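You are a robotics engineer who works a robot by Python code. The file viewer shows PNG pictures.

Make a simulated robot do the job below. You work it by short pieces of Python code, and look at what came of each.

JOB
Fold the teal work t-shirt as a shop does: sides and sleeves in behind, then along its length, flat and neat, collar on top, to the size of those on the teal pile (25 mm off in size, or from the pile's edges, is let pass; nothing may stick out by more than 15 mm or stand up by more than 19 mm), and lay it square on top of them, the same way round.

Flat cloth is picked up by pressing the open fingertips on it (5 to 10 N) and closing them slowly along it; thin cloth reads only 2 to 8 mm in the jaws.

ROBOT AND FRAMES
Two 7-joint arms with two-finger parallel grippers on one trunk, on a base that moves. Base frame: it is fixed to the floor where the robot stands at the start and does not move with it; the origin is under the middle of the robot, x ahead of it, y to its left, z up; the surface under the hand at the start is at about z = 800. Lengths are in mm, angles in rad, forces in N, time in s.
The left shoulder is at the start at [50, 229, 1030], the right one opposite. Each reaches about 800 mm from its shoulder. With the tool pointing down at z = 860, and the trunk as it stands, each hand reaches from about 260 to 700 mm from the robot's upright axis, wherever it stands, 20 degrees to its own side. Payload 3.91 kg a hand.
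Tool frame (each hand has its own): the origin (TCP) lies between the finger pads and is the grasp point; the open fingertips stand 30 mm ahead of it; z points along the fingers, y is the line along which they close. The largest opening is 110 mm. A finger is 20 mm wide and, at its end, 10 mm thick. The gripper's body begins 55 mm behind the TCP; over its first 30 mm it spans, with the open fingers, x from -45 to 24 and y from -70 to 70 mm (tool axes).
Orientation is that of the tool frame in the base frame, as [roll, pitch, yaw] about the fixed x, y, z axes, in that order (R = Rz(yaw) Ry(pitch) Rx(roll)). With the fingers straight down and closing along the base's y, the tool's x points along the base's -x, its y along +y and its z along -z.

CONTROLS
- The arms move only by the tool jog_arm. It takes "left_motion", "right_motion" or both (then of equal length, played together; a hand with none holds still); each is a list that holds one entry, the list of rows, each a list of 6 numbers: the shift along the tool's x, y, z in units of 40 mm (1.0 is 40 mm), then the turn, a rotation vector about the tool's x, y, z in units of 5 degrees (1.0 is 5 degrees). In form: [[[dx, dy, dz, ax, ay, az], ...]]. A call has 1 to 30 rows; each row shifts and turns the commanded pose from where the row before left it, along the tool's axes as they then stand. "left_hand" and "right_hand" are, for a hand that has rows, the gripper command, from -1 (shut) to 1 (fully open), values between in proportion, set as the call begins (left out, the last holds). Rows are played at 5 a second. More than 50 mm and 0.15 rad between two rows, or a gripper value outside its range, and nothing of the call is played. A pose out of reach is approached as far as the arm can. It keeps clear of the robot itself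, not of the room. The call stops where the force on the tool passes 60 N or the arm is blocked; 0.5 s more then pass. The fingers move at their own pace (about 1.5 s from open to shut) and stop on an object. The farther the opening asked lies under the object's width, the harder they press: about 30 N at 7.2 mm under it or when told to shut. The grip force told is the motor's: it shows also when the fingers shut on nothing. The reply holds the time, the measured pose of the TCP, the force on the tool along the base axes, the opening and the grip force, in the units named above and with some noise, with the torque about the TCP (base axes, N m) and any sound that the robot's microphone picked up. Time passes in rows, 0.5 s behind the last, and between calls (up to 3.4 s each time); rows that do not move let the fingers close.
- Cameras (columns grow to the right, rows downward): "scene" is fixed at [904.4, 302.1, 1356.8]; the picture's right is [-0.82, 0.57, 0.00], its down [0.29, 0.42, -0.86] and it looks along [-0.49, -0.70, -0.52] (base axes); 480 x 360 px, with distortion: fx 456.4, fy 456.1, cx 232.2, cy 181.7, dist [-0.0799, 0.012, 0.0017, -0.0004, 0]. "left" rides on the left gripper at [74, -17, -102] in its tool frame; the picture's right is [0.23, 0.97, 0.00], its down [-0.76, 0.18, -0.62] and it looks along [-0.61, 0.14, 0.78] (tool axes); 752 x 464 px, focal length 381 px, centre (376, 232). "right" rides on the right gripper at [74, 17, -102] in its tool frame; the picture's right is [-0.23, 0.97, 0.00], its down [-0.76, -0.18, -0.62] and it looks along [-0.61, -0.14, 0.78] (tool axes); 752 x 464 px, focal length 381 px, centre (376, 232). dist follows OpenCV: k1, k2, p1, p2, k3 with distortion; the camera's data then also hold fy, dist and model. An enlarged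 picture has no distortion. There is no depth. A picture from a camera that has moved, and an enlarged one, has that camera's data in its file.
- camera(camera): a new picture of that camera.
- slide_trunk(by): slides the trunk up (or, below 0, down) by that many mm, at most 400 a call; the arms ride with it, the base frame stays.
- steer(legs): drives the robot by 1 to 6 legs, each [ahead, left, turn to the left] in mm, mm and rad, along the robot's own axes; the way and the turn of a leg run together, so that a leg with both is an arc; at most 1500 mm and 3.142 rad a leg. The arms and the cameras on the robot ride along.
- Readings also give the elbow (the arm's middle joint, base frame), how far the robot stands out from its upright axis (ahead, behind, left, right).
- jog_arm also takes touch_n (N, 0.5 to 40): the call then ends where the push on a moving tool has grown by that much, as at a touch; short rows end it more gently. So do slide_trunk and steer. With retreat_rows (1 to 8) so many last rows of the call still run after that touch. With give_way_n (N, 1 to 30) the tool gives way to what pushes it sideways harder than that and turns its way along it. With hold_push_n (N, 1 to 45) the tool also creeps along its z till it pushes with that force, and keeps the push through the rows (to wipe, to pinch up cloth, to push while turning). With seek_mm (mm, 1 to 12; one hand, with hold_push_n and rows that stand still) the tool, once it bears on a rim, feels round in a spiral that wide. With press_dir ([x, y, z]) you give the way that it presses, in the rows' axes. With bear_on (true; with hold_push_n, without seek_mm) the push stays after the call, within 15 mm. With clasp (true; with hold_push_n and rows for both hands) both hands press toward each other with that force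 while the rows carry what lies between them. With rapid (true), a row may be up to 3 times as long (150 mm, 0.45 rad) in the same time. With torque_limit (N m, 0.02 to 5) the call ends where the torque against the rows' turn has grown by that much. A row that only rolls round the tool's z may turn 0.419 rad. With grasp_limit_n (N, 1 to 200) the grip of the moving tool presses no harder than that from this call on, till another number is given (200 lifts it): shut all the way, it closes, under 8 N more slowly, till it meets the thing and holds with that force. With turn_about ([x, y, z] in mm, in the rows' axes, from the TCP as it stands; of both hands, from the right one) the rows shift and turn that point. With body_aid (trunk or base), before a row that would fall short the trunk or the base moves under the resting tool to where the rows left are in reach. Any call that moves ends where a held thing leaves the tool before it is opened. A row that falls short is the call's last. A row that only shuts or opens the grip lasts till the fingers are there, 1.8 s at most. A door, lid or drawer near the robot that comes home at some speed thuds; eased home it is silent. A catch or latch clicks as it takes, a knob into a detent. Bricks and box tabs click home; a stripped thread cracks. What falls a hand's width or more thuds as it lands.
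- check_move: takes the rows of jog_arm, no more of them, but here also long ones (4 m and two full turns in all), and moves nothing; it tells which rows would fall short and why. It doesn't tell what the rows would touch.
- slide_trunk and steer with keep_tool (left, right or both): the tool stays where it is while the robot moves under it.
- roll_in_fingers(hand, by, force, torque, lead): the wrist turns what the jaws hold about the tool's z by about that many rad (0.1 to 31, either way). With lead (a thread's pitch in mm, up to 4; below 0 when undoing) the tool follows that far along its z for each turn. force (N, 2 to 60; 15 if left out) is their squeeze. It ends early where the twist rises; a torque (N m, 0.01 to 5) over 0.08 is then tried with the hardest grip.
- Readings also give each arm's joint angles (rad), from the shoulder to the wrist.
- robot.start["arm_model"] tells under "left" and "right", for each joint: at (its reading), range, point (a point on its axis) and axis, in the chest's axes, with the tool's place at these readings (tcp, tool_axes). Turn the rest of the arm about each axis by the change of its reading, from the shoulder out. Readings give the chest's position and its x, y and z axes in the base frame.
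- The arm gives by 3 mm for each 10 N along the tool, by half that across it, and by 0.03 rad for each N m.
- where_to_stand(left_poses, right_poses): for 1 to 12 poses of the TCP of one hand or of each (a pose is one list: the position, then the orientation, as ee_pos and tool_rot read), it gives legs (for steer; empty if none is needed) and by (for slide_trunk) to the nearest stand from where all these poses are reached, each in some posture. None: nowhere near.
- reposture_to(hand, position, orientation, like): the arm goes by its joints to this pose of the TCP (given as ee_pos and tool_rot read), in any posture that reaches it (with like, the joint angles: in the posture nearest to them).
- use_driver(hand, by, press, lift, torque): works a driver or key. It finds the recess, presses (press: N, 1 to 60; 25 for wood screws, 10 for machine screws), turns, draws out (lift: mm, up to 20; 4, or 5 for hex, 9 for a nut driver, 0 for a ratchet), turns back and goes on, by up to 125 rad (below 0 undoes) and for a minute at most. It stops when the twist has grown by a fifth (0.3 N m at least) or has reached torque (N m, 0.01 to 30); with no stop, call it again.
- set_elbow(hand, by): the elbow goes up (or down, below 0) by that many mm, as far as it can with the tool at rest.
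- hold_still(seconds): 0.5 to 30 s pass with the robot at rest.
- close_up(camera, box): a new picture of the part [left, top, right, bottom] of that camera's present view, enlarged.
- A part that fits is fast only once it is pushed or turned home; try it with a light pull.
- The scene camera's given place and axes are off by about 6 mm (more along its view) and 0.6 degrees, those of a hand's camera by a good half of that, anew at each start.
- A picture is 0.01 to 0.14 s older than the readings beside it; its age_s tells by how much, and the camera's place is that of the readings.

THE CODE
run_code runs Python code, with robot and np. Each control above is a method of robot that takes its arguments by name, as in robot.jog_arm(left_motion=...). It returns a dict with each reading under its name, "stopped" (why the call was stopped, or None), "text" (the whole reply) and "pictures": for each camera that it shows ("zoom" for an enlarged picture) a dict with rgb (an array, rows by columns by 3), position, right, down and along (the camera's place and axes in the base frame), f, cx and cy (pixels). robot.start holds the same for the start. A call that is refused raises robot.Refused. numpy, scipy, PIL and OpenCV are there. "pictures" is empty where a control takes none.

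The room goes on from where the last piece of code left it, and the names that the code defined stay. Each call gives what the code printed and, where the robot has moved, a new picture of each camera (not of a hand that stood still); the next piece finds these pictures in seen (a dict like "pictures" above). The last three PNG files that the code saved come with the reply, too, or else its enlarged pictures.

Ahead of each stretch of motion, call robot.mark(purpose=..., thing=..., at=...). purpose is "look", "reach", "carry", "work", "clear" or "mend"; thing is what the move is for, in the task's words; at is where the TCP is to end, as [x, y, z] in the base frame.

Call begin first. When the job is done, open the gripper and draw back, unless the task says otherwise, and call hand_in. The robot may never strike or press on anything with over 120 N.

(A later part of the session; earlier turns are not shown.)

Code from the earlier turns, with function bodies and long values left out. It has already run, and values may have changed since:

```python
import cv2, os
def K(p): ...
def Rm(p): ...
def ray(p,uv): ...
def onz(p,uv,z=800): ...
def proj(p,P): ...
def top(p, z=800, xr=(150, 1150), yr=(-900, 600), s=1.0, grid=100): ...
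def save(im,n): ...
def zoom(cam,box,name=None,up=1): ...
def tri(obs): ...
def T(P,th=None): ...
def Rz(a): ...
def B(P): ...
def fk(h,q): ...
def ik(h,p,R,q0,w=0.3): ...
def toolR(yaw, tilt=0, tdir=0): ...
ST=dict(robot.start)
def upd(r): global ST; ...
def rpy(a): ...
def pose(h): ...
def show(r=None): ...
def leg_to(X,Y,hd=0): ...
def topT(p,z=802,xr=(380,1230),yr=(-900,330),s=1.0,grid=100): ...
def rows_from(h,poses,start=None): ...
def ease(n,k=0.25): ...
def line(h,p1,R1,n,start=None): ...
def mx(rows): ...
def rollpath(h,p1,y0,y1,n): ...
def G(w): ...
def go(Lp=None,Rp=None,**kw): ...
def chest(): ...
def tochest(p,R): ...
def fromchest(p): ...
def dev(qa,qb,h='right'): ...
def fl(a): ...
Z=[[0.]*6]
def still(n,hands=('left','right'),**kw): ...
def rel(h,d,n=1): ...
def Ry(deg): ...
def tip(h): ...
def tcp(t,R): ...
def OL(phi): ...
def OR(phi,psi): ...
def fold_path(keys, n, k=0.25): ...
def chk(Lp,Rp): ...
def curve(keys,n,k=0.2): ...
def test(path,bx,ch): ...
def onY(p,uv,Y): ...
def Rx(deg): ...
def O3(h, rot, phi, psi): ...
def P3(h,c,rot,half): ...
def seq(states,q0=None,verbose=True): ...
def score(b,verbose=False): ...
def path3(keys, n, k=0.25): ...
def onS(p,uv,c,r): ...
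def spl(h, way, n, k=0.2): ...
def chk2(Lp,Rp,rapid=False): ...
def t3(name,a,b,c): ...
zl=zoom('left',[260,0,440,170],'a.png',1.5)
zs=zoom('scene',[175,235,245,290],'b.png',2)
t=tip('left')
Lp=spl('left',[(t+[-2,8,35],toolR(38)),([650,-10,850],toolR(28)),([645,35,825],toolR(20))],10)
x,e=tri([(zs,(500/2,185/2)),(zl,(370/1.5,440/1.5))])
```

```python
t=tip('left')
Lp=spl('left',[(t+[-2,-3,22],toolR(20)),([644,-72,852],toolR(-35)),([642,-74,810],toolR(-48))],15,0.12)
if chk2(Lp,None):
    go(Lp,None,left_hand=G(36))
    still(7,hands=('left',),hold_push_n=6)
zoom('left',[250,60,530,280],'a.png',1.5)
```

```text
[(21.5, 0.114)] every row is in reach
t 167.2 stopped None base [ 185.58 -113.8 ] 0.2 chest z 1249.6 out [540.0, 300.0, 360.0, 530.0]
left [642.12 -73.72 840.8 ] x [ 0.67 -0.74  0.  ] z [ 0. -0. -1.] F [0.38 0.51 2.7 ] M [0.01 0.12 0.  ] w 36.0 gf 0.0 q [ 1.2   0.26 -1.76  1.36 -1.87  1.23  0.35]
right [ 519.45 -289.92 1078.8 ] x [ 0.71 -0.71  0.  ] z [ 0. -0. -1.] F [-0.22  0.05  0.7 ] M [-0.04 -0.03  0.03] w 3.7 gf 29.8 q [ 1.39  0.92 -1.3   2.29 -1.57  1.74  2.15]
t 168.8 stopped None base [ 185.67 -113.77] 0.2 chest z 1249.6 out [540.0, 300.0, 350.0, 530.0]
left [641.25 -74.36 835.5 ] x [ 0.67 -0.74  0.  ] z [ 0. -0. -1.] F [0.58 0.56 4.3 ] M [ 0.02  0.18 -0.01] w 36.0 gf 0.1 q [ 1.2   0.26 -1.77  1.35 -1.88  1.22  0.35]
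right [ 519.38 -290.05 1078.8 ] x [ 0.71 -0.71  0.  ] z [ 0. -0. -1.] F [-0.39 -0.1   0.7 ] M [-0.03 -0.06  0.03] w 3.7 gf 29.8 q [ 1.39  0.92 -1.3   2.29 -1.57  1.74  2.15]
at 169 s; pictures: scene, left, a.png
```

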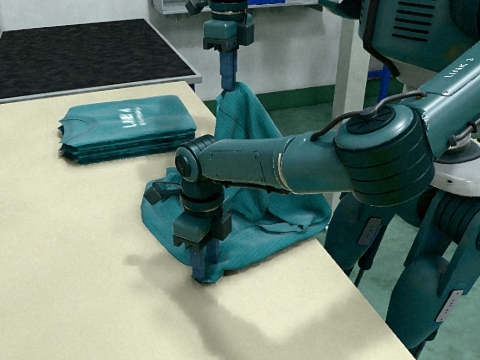

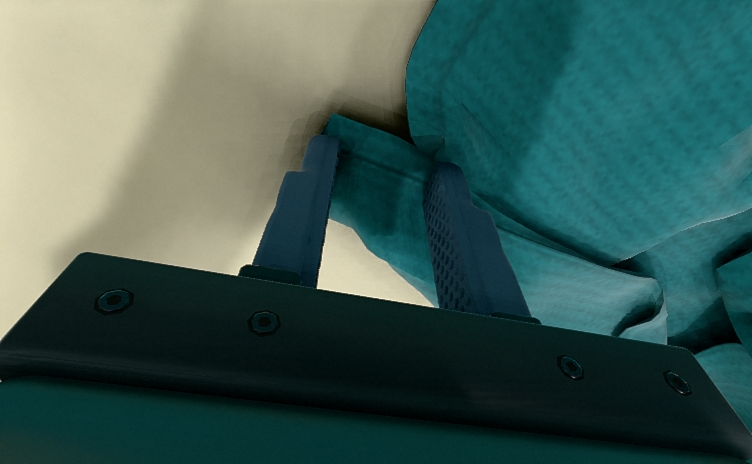

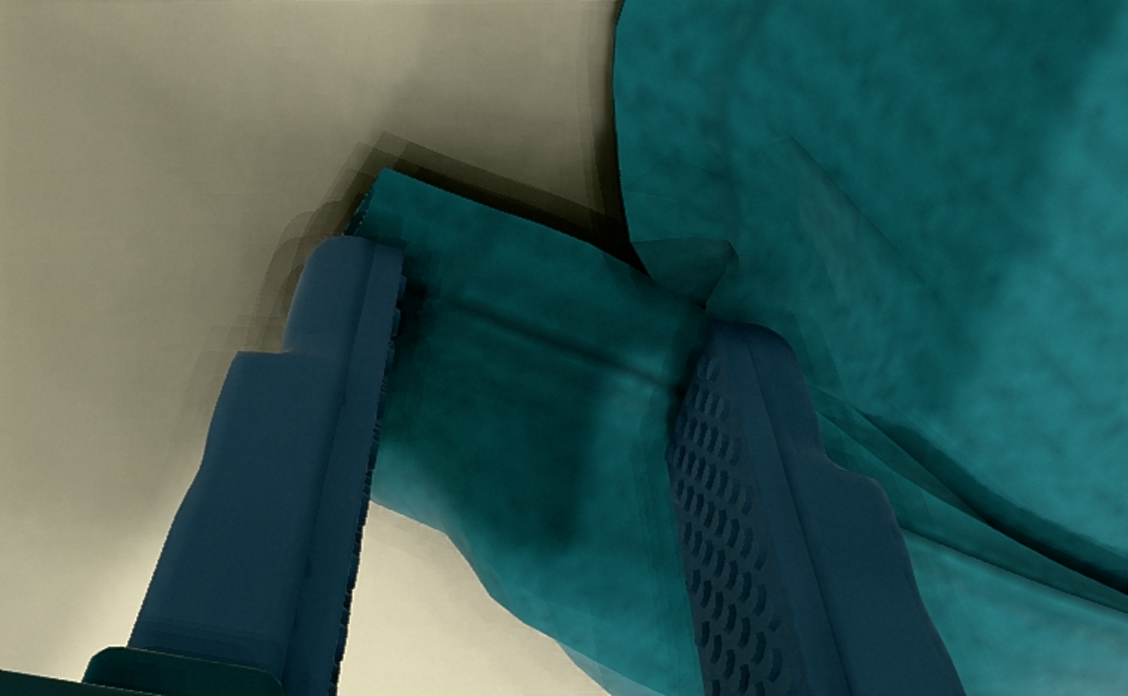

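```python
r=upd(robot.jog_arm(left_motion=[[[0,0,0,-0.6,0,0]]*2+Z*3],turn_about=[0,23,30],hold_push_n=7));show()
r=still(3,hands=('left',),hold_push_n=7,left_hand=-1)
if ST['left_grip_width']>1.5:
    t=tip('left')
    Lp=spl('left',[(t+[0,6,35],toolR(-48)),([650,-10,850],toolR(-55)),([650,40,828],toolR(-62))],10)
    if chk2(Lp,None): go(Lp,None)
zoom('scene',[150,205,290,310],'b.png',2)
```

```text
t 170.1 stopped None base [ 185.67 -113.77] 0.2 chest z 1249.6 out [560.0, 300.0, 360.0, 530.0]
left [643.73 -71.96 834.  ] x [ 0.67 -0.74 -0.  ] z [-0.08 -0.07 -0.99] F [-0.76  0.94  8.  ] M [ 0.2  -0.05  0.03] w 35.9 gf 0.1 q [ 1.17  0.27 -1.72  1.29 -1.78  1.21  0.23]
right [ 519.07 -290.02 1078.7 ] x [ 0.71 -0.71  0.  ] z [ 0. -0. -1.] F [-0.32  0.02  0.8 ] M [-0.04 -0.04  0.03] w 3.7 gf 30.5 q [ 1.39  0.92 -1.3   2.29 -1.57  1.74  2.15]
t 175.7 stopped None base [ 185.67 -113.77] 0.2 chest z 1249.6 out [560.0, 300.0, 360.0, 530.0]
left [644.12 -72.27 833.5 ] x [ 0.67 -0.74  0.01] z [-0.07 -0.08 -0.99] F [ 1.17 -0.11  7.  ] M [0.09 0.01 0.01] w 4.9 gf 4.8 q [ 1.17  0.28 -1.72  1.29 -1.78  1.2   0.22]
right [ 519.29 -290.07 1078.8 ] x [ 0.71 -0.71  0.  ] z [ 0. -0. -1.] F [-0.53  0.07  0.9 ] M [-0.04 -0.07  0.03] w 3.7 gf 29.9 q [ 1.39  0.92 -1.3   2.29 -1.57  1.74  2.15]
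[(21.2, 0.044)] every row is in reach
t 178.1 stopped None base [ 185.67 -113.77] 0.2 chest z 1249.6 out [540.0, 300.0, 440.0, 530.0]
left [649.97  40.13 855.3 ] x [ 0.47 -0.88 -0.01] z [-0.01  0.01 -1.  ] F [-0.19 -0.87  0.4 ] M [0.03 0.02 0.04] w 4.8 gf 4.3 q [ 1.25  0.56 -1.77  1.52 -1.84  1.2  -0.05]
right [ 519.6  -290.09 1078.7 ] x [ 0.71 -0.71  0.  ] z [ 0. -0. -1.] F [-0.51 -0.03  0.4 ] M [-0.03 -0.08  0.03] w 3.7 gf 30.4 q [ 1.39  0.92 -1.3   2.29 -1.57  1.74  2.15]
at 178 s; pictures: scene, left, b.png
```

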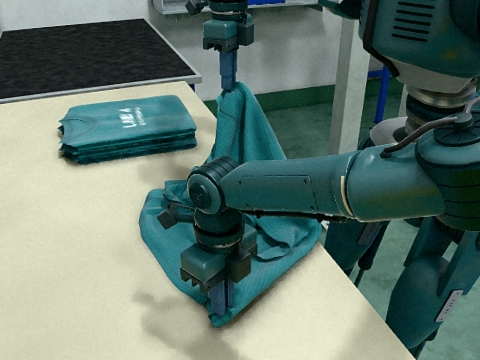

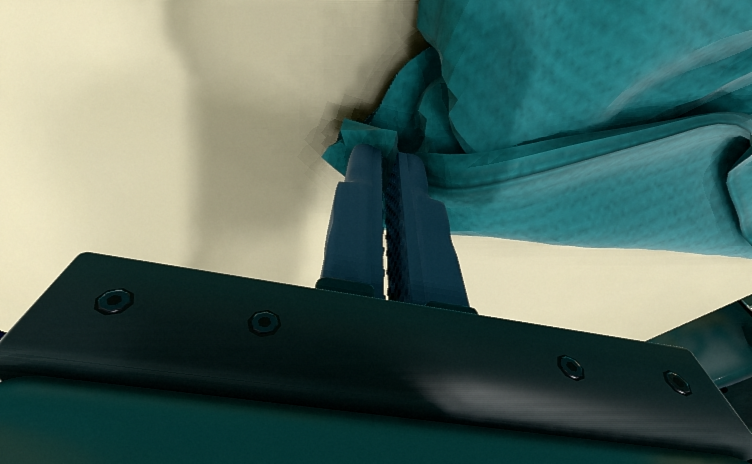

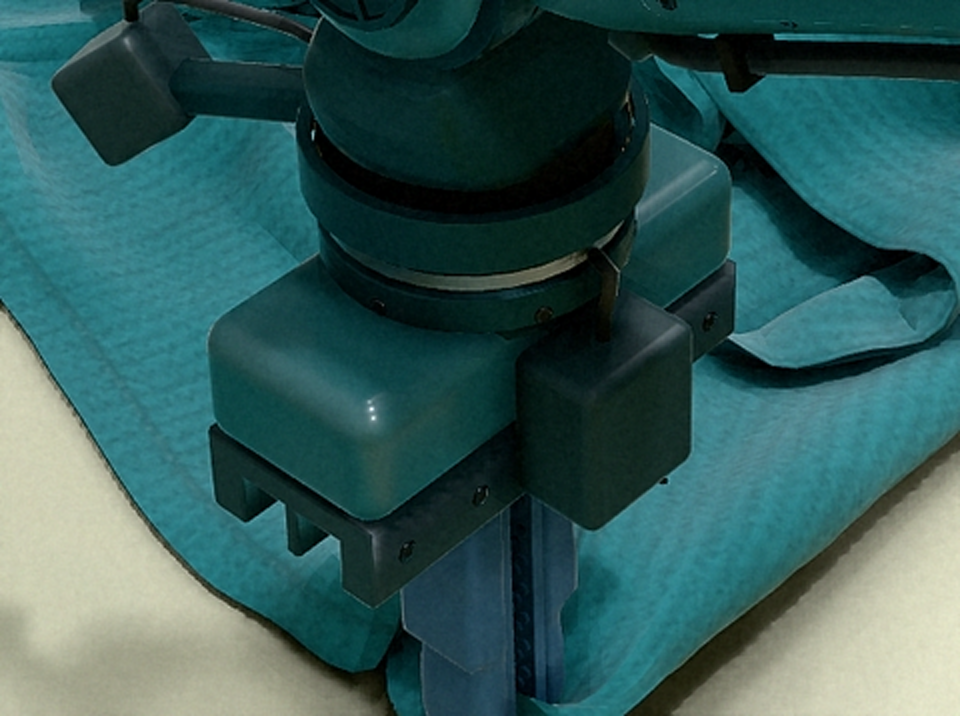

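```python
Lp=spl('left',[([652,60,945],toolR(-60))],7)
if chk2(Lp,None): go(Lp,None)
zoom('scene',[140,170,340,320],'b.png',2)
zoom('left',[240,0,560,240],'a.png',1.5)
```

```text
[(20.2, 0.006)] every row is in reach
t 180.1 stopped None base [ 185.67 -113.77] 0.2 chest z 1249.6 out [540.0, 300.0, 480.0, 530.0]
left [651.23  59.89 974.7 ] x [ 0.5  -0.87  0.  ] z [ 0. -0. -1.] F [ 0.   -0.41 -0.1 ] M [0.02 0.01 0.02] w 4.6 gf 3.7 q [ 1.46  0.7  -1.69  1.72 -1.68  1.39 -0.02]
right [ 519.7  -290.07 1078.8 ] x [ 0.71 -0.71  0.  ] z [ 0. -0. -1.] F [-0.31 -0.39  0.6 ] M [ 0.02 -0.05  0.03] w 3.7 gf 30.0 q [ 1.39  0.92 -1.3   2.29 -1.57  1.74  2.15]
at 181 s; pictures: scene, left, b.png, a.png
```

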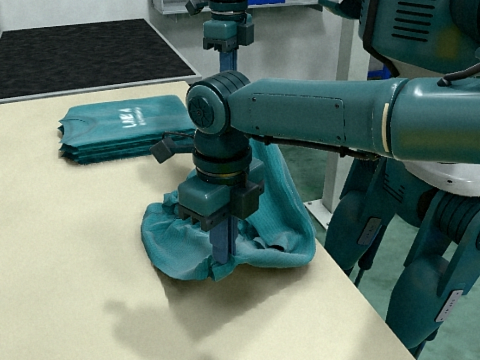

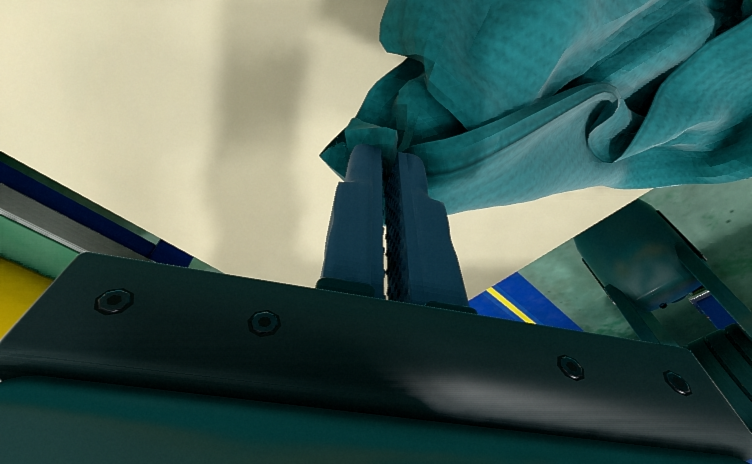

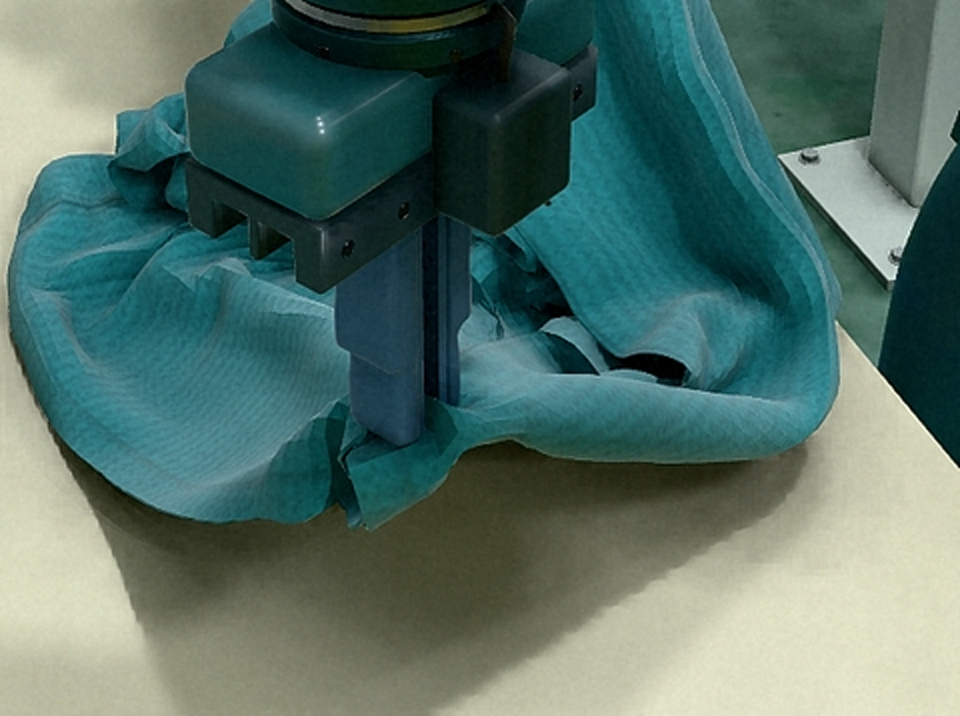

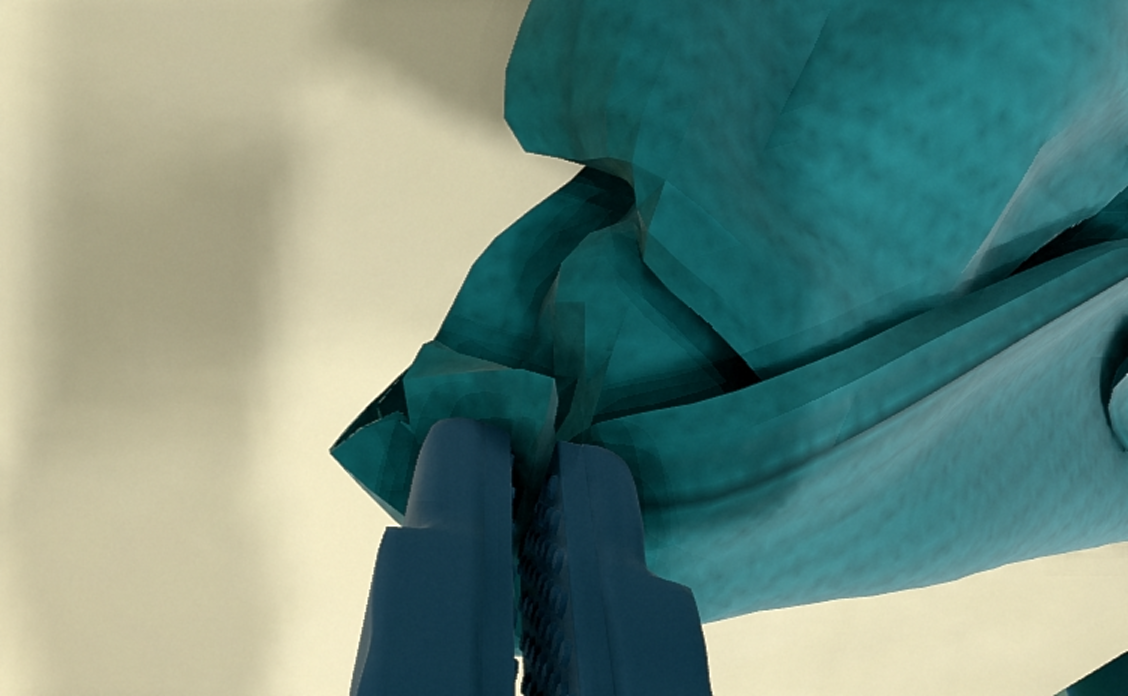

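```python
robot.mark(purpose='mend',thing='teal work t-shirt: hang it out flat',at=fl(B([700,205,1390])))
def OLh(phi,psi): return Ry(-phi)@toolR(0,psi,-90)     # left hand at the hem, closing along the length
def ORs(phi): return Ry(-phi)@toolR(-90)               # right hand at the shoulder
Lp=spl('left',[([635,120,1100],Ry(-10)@toolR(-30,8,-90)),([660,190,1270],OLh(28,15)),([700,200,1375],OLh(42,18))],22)
Rp=spl('right',[([570,-340,1170],Ry(-12)@toolR(-68)),([660,-405,1290],ORs(30)),([715,-420,1375],ORs(42))],22)
if chk2(Lp,Rp): go(Lp,Rp)
```

```text
[(25.0, 0.079), (21.9, 0.067)] every row is in reach
t 185.5 stopped None base [ 185.67 -113.77] 0.2 chest z 1249.4 out [540.0, 300.0, 560.0, 540.0]
left [ 681.55  210.08 1396.4 ] x [0.74 0.01 0.67] z [ 0.64 -0.31 -0.71] F [ 0.1 -0.8  0.2] M [ 0.06  0.04 -0.06] w 3.2 gf 29.8 q [ 2.    1.09 -1.19  1.59 -1.43  1.54  0.48]
right [ 695.13 -420.04 1397.1 ] x [-0. -1.  0.] z [ 0.67 -0.   -0.74] F [-0.08  1.11 -0.1 ] M [-0.03  0.13  0.03] w 3.6 gf 30.5 q [ 1.95  0.93 -1.09  1.64 -1.77  1.77  2.2 ]
at 186 s; pictures: scene, right, left
```

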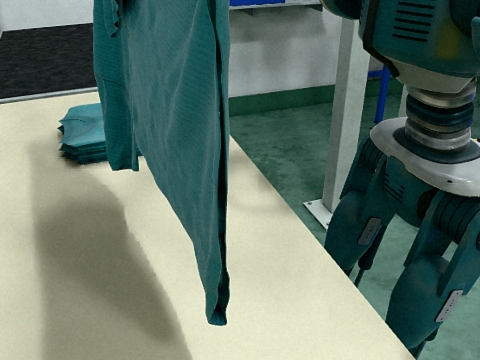

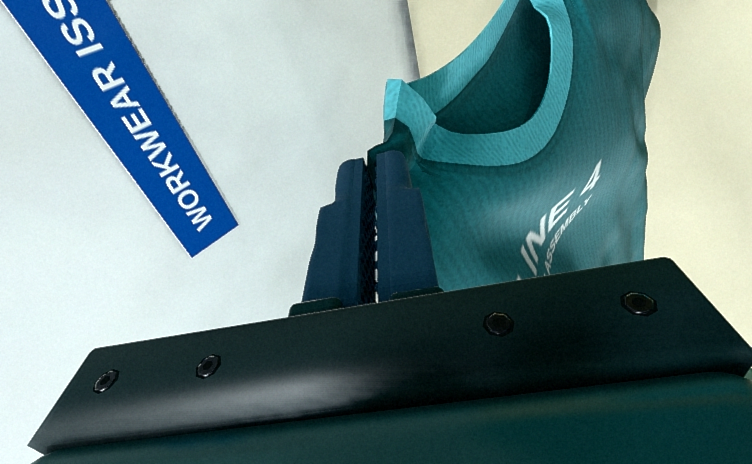

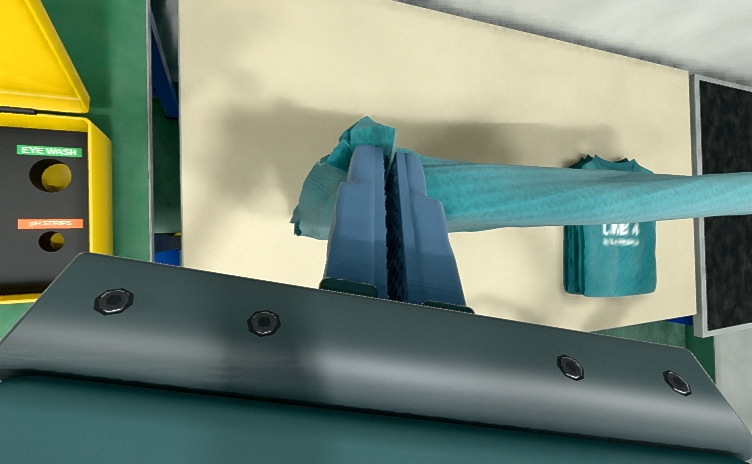

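```python
S16=dict(seen)
print(tip('left'),tip('right'))
for Y in (200,230): print('hem corner',onY(S16['scene'],[[217,325]],Y))
for Y in (-280,-300): print('sleeve tip',onY(S16['scene'],[[113,170]],Y))
for Y in (-150,-170): print('cuff corner',onY(S16['scene'],[[136,170]],Y),'armpit',onY(S16['scene'],[[139,155]],Y-15))
zoom('scene',[70,0,250,200],'a.png',2)
zoom('left',[270,100,470,260],'b.png',1.4)
```

```text
[ 700.69  200.83 1375.23] [ 715.17 -420.14 1374.78]
hem corner [[699.46 200.   976.81]]
hem corner [[ 708.78  230.   1012.4 ]]
sleeve tip [[ 753.71 -280.    921.43]]
sleeve tip [[ 752.58 -300.    910.55]]
cuff corner [[ 724.21 -150.    984.91]] armpit [[ 714.59 -165.   1003.82]]
cuff corner [[ 721.97 -170.    973.81]] armpit [[ 712.13 -185.    993.52]]
at 187 s; pictures: a.png, b.png
```

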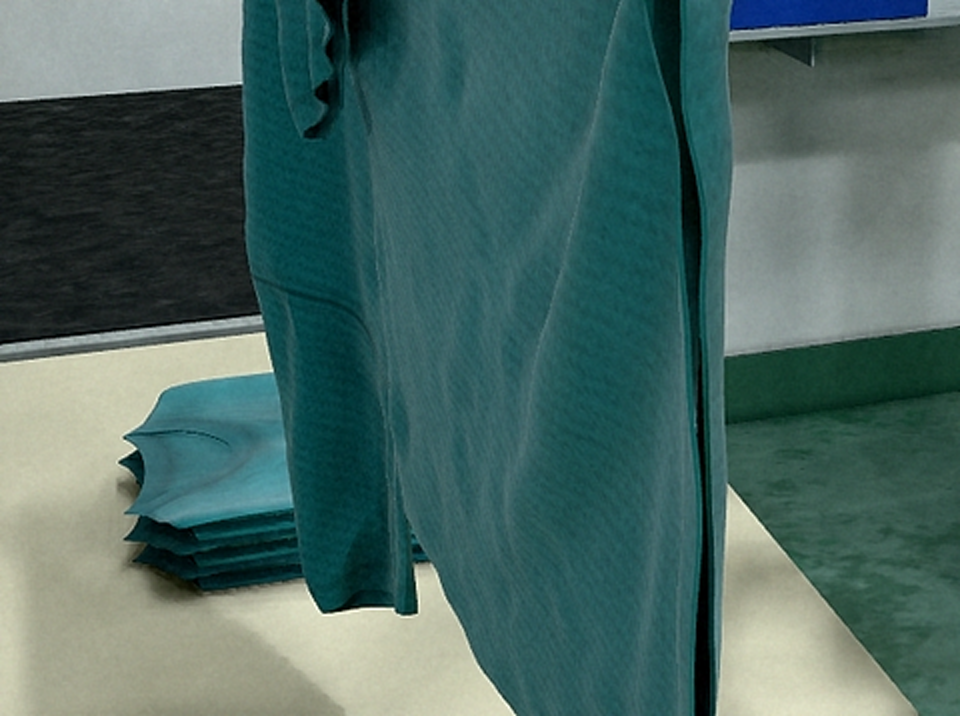

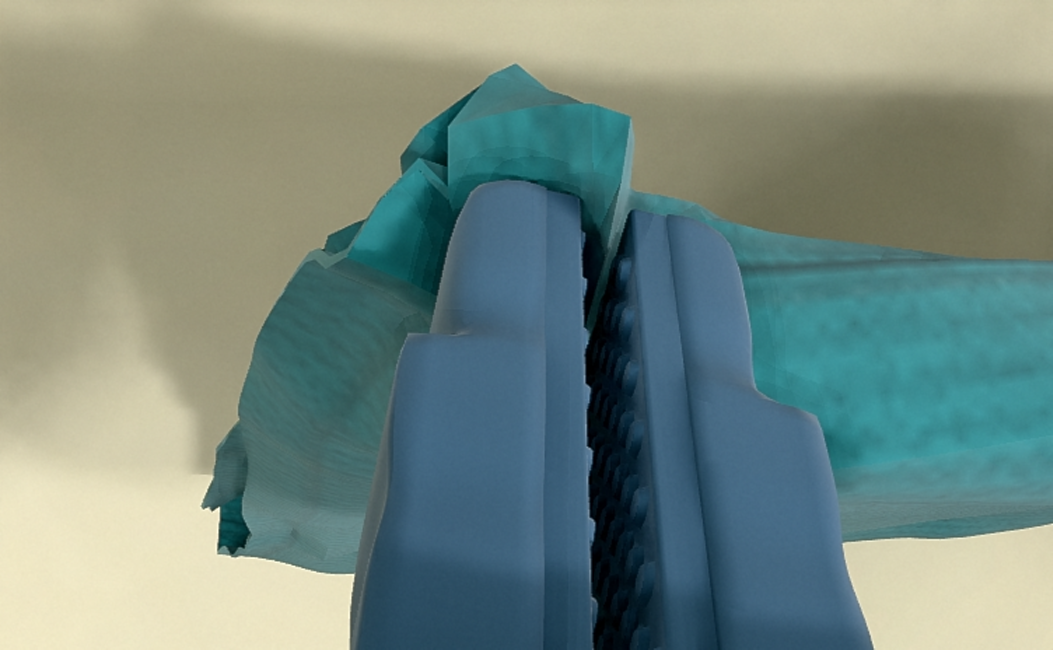

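```python
def hang_path(keys,n,k=0.15):
    # keys: [X,z,0,phi,dXL,YL,YR,psi]
    V=curve(keys,n,k)
    return [tcp([v[0]+v[4],v[5],v[1]],OLh(v[3],v[7])) for v in V],[tcp([v[0],v[6],v[1]],ORs(v[3])) for v in V]
h1=hang_path([[715,1375,0,42,-14,201,-420,18],[850,1360,0,55,-5,202,-420,18],[965,1325,0,66,0,202,-420,18]],9,0.3)
h2=hang_path([[965,1325,0,66,0,202,-420,18],[935,1280,0,64,0,202,-420,18],[780,1130,0,52,0,202,-420,18],[620,975,0,38,2,202,-420,18]],19)
h3=hang_path([[620,975,0,38,2,202,-420,18],[520,880,0,32,4,202,-420,18],[447,824,0,28,6,202,-420,18]],11)
ok=chk2(h1[0]+h2[0],h1[1]+h2[1])
print(robot.check_move(left_motion=[rows_from('left',h2[0][-1:]+h3[0])],right_motion=[rows_from('right',h2[1][-1:]+h3[1])])['text'])
if ok:
    robot.mark(purpose='work',thing='teal work t-shirt: lay it face down, first side folded in',at=fl(B([435,202,850])))
    go(h1[0]+h2[0],h1[1]+h2[1])
```

```text
[(37.7, 0.061), (36.0, 0.061)] every row is in reach
every row is in reach
t 192.8 stopped None base [ 185.67 -113.77] 0.2 chest z 1249.3 out [450.0, 300.0, 600.0, 600.0]
left [603.62 212.93 997.5 ] x [ 0.79 -0.    0.62] z [ 0.59 -0.31 -0.75] F [ 0.42 -0.82  0.5 ] M [ 0.05  0.08 -0.08] w 3.2 gf 30.1 q [ 1.11  1.56 -1.52  2.18 -2.03  0.54  0.69]
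right [ 601.83 -418.51  998.  ] x [ 0. -1. -0.] z [ 0.62  0.   -0.79] F [0.14 1.07 0.3 ] M [-0.03  0.07  0.01] w 3.2 gf 30.1 q [ 1.01  1.42 -1.4   2.33 -2.52  1.02  2.75]
at 193 s; pictures: scene, right, left
```

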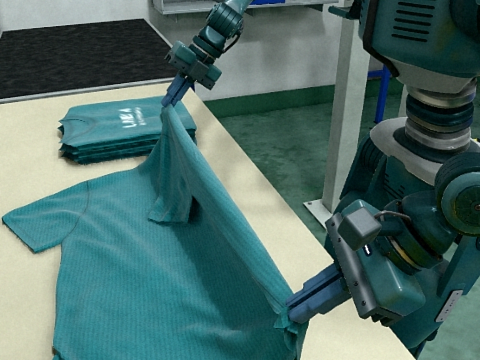

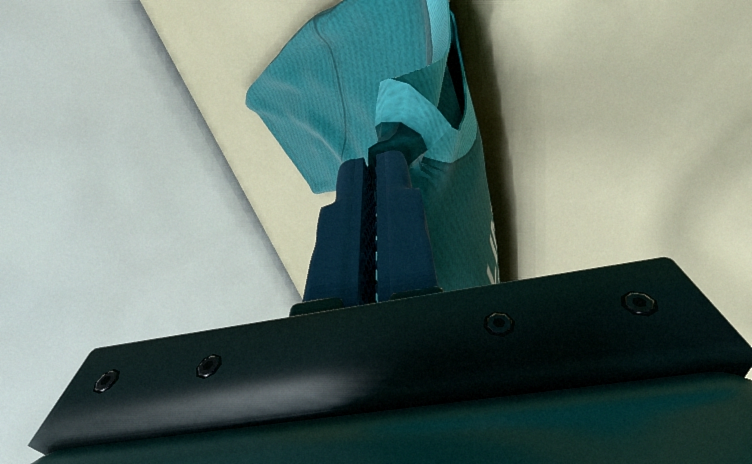

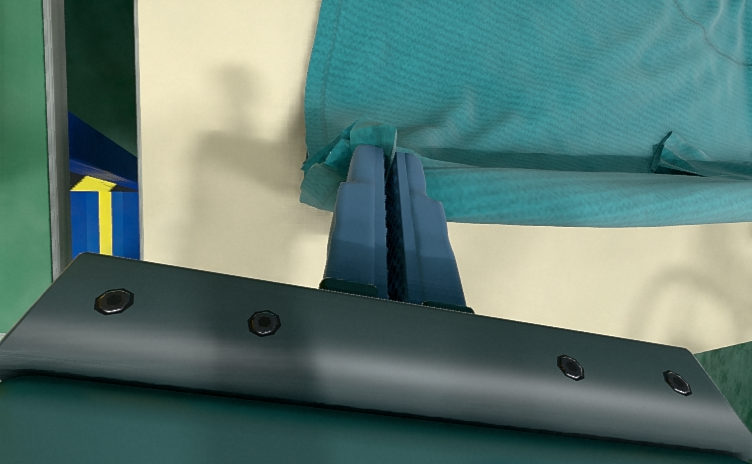

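```python
if chk2(*h3): go(*h3)
zoom('scene',[0,140,400,360],'a.png',2)
```

```text
[(22.6, 0.018), (22.8, 0.018)] every row is in reach
t 201.2 stopped None base [ 185.67 -113.77] 0.2 chest z 1249.5 out [300.0, 300.0, 490.0, 460.0]
left [440.04 212.9  849.7 ] x [ 0.88 -0.    0.47] z [ 0.44 -0.31 -0.84] F [ 1.05 -0.86  0.9 ] M [ 0.04  0.01 -0.05] w 3.2 gf 29.3 q [-0.86  0.67  0.3   2.21 -2.18  0.88 -0.02]
right [ 431.75 -420.14  852.2 ] x [ 0. -1.  0.] z [ 0.47 -0.   -0.88] F [0.5  1.27 0.4 ] M [-0.04 -0.01 -0.01] w 3.1 gf 29.7 q [-0.83  0.53  0.12  2.38 -2.86  1.05  1.92]
at 201 s; pictures: scene, right, left, a.png
```

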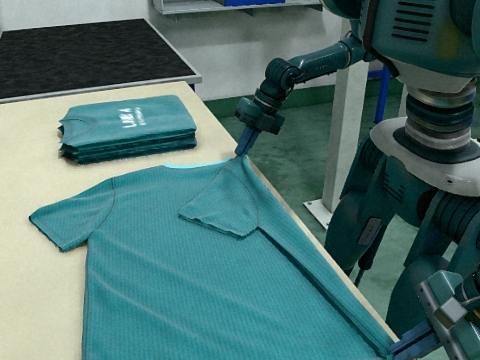

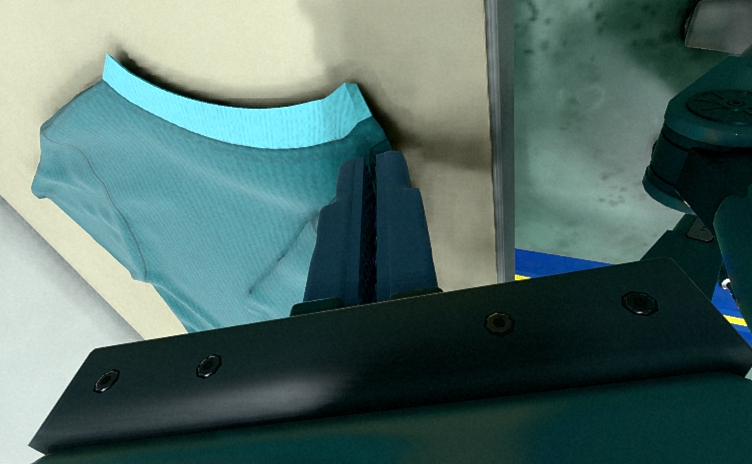

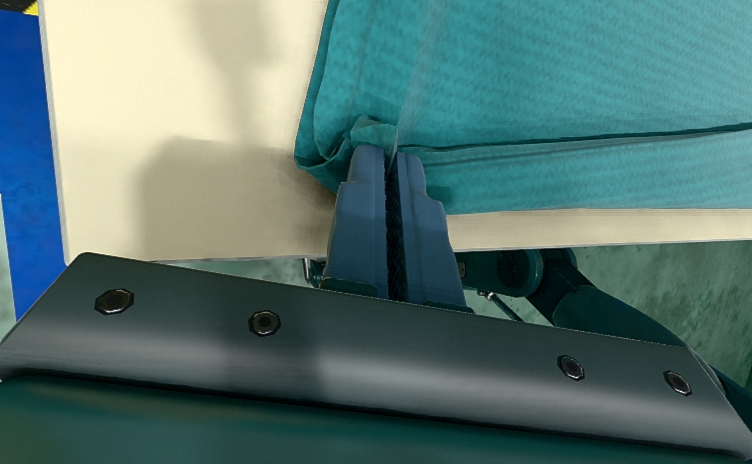

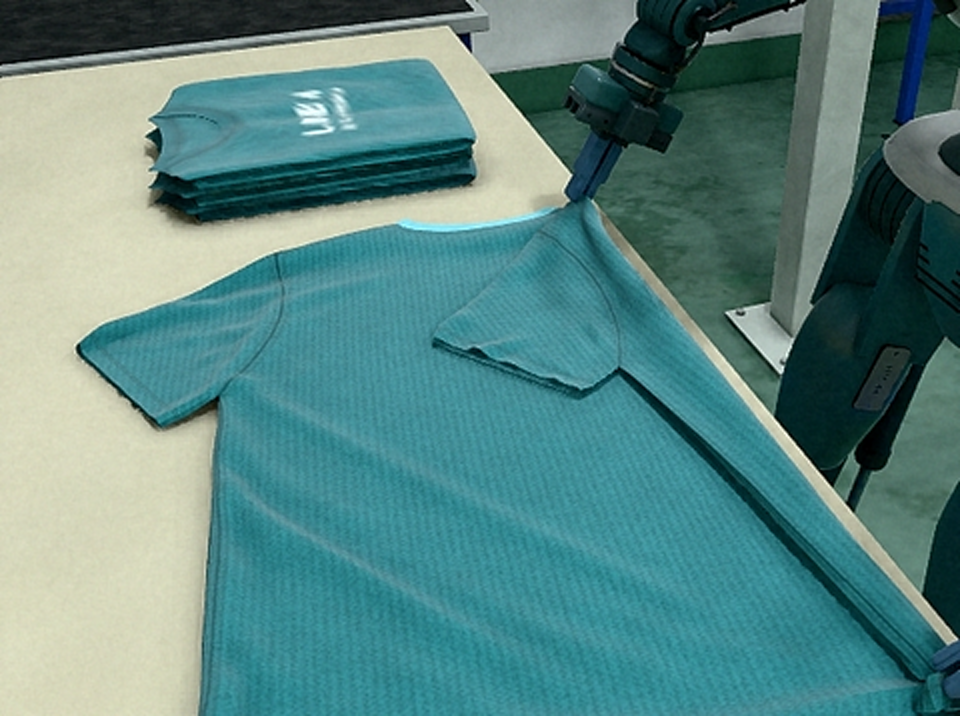

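```python
S17=dict(seen);print(ST['left_elbow'],ST['right_elbow'],tip('left'),tip('right'))
save(topT(S17['scene'],z=804,xr=(390,1000),yr=(-520,290),s=1.5,grid=50),'a.png')
zoom('left',[270,80,470,240],'b.png',1.4)
zoom('scene',[165,160,285,250],'c.png',2)
```

```text
[143.0, 286.0, 1079.0] [-73.1, -497.2, 1054.1] [453.33 203.69 824.43] [ 445.83 -420.17  825.71]
at 201 s; pictures: a.png, b.png, c.png
```

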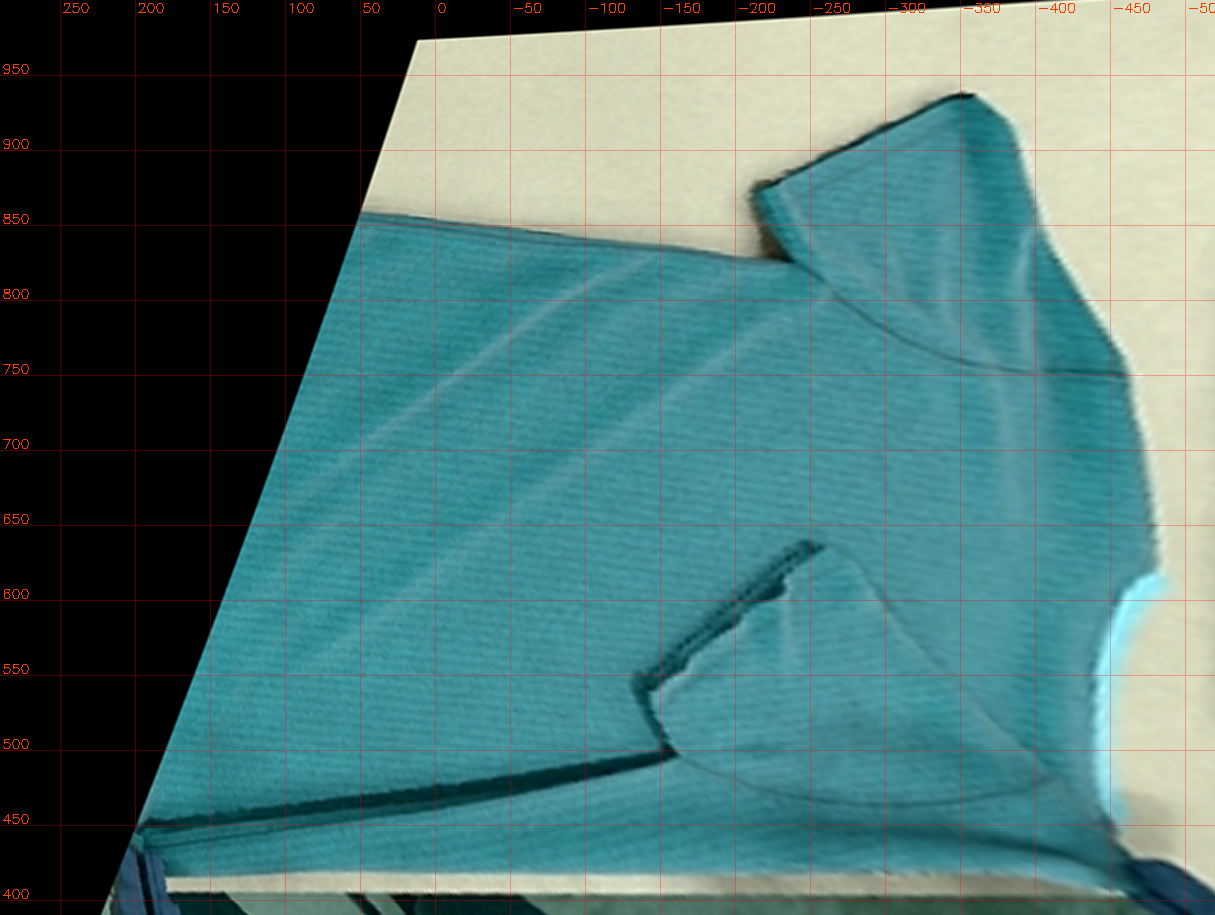

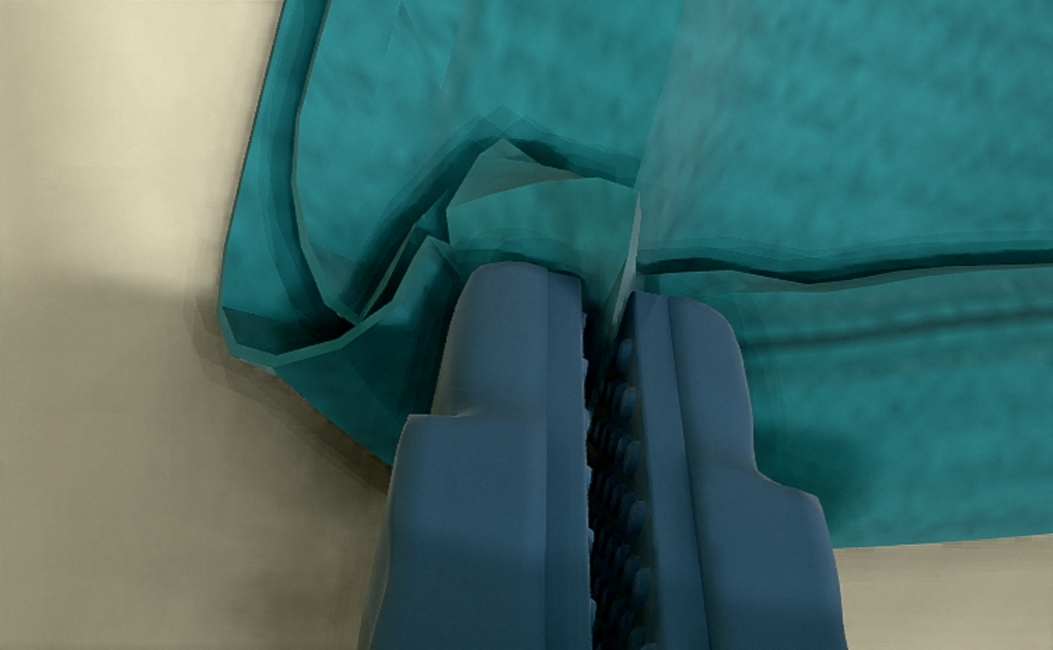

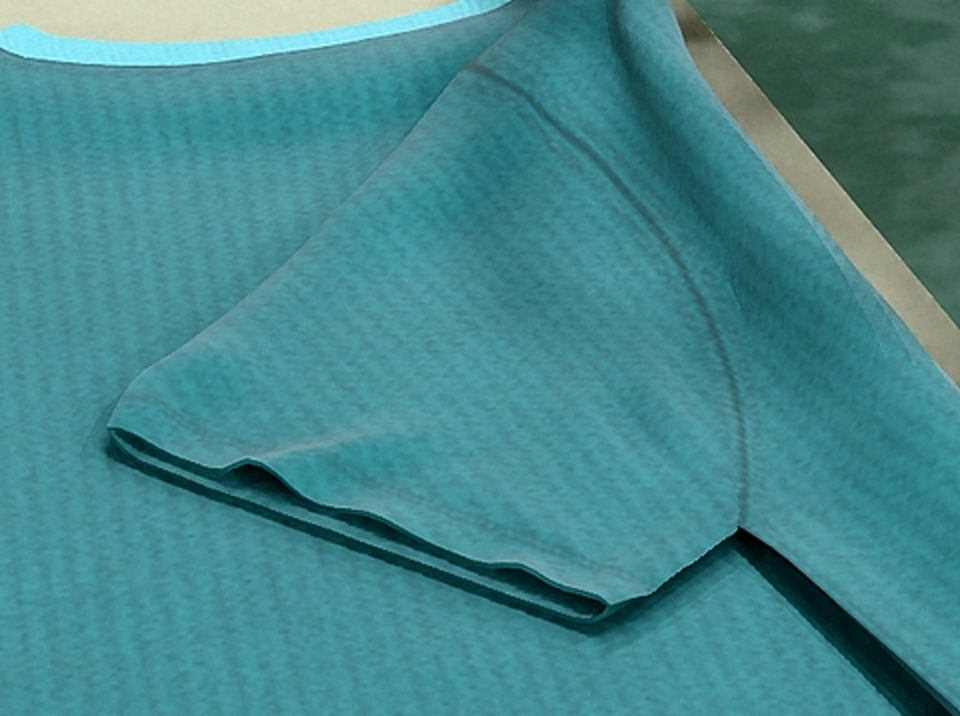

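```python
show()
ps=robot.camera(camera='scene')['pictures']['scene']
zs=zoom('scene',[0,0,480,360])
print(zs['rgb'].shape)
pl=robot.camera(camera='left')['pictures']['left']
pr=robot.camera(camera='right')['pictures']['right']
save(cv2.resize(ps['rgb'],None,fx=2.5,fy=2.5,interpolation=cv2.INTER_CUBIC),'s.png')
save(topT(zs,z=802,xr=(330,1100),yr=(-900,330),s=1.0),'t.png')
save(np.vstack([pl['rgb'],pr['rgb']]),'h.png')
```

```text
t 201.2 stopped None base [ 185.67 -113.77] 0.2 chest z 1249.5 out [300.0, 300.0, 490.0, 460.0]
left [440.04 212.9  849.7 ] x [ 0.88 -0.    0.47] z [ 0.44 -0.31 -0.84] F [ 1.05 -0.86  0.9 ] M [ 0.04  0.01 -0.05] w 3.2 gf 29.3 q [-0.86  0.67  0.3   2.21 -2.18  0.88 -0.02]
right [ 431.75 -420.14  852.2 ] x [ 0. -1.  0.] z [ 0.47 -0.   -0.88] F [0.5  1.27 0.4 ] M [-0.04 -0.01 -0.01] w 3.1 gf 29.7 q [-0.83  0.53  0.12  2.38 -2.86  1.05  1.92]
(358, 480, 3)
at 201 s; pictures: s.png, t.png, h.png
```

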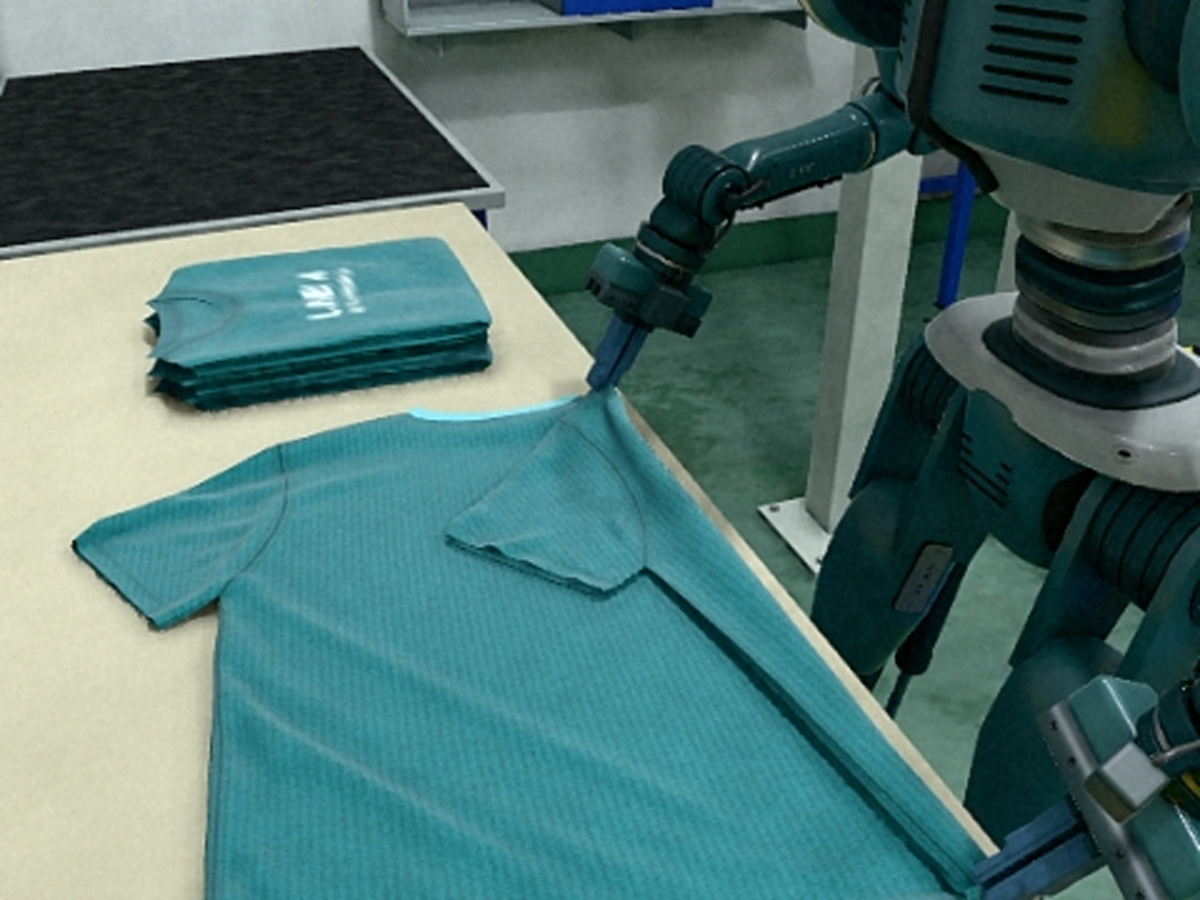

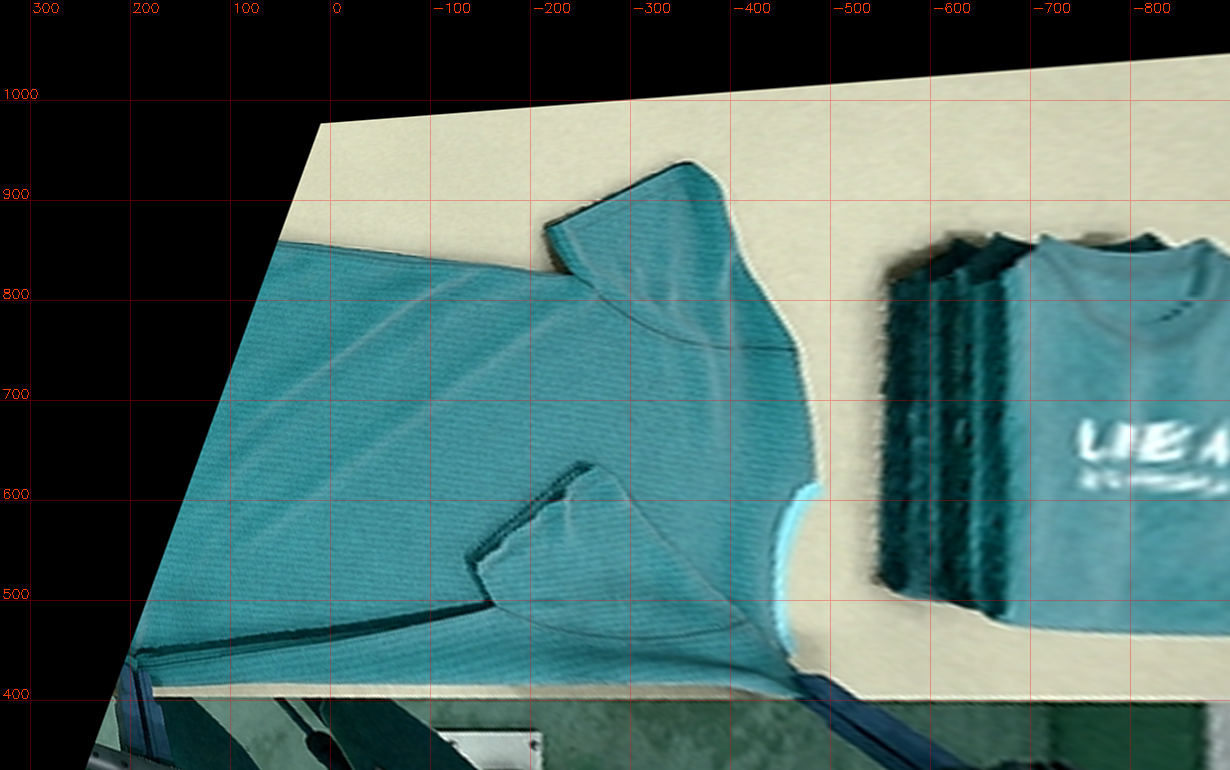

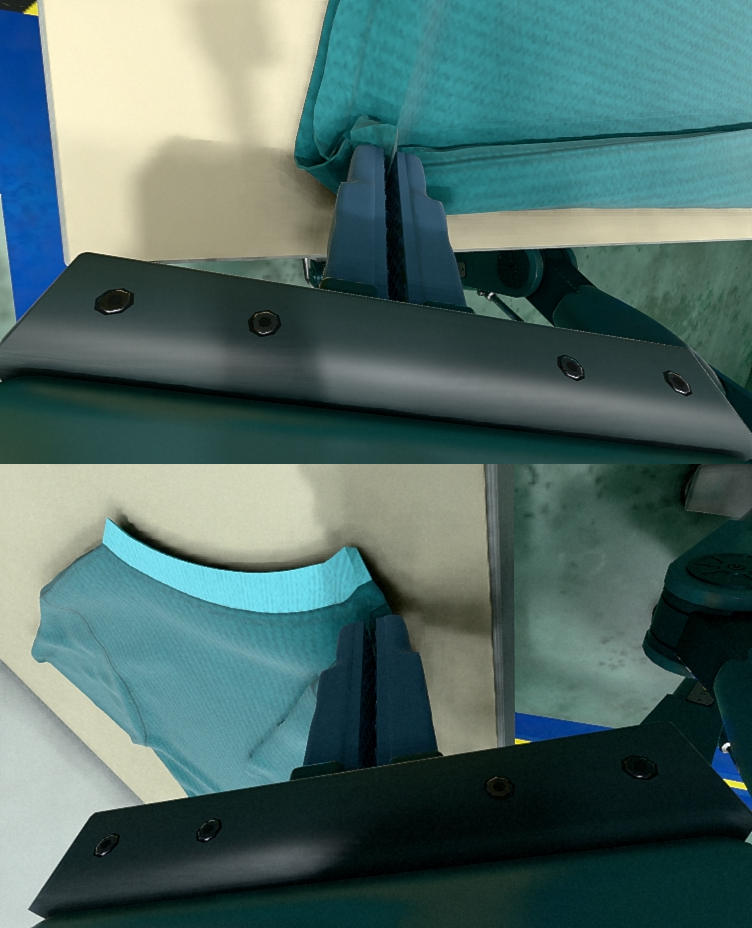

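```python
np.set_printoptions(precision=1,suppress=True)
save(topT(pr,z=802,xr=(380,1000),yr=(-620,-180),s=1.5,grid=50),'a.png')
save(topT(pl,z=802,xr=(380,720),yr=(-80,330),s=2,grid=50),'b.png')
print('neck far',T(onz(pr,[107,53],802)),'neck near',T(onz(pr,[352,83],802)),T(onz(pr,[352,83],812)))
z2=zoom('scene',[160,130,300,250],'c.png')
print(z2['rgb'].shape)
```

```text
neck far [[ 624.8 -473.7  802. ]] neck near [[ 462.7 -447.2  802. ]] [[ 455.6 -450.7  812. ]]
(358, 480, 3)
at 201 s; pictures: a.png, b.png, c.png
```

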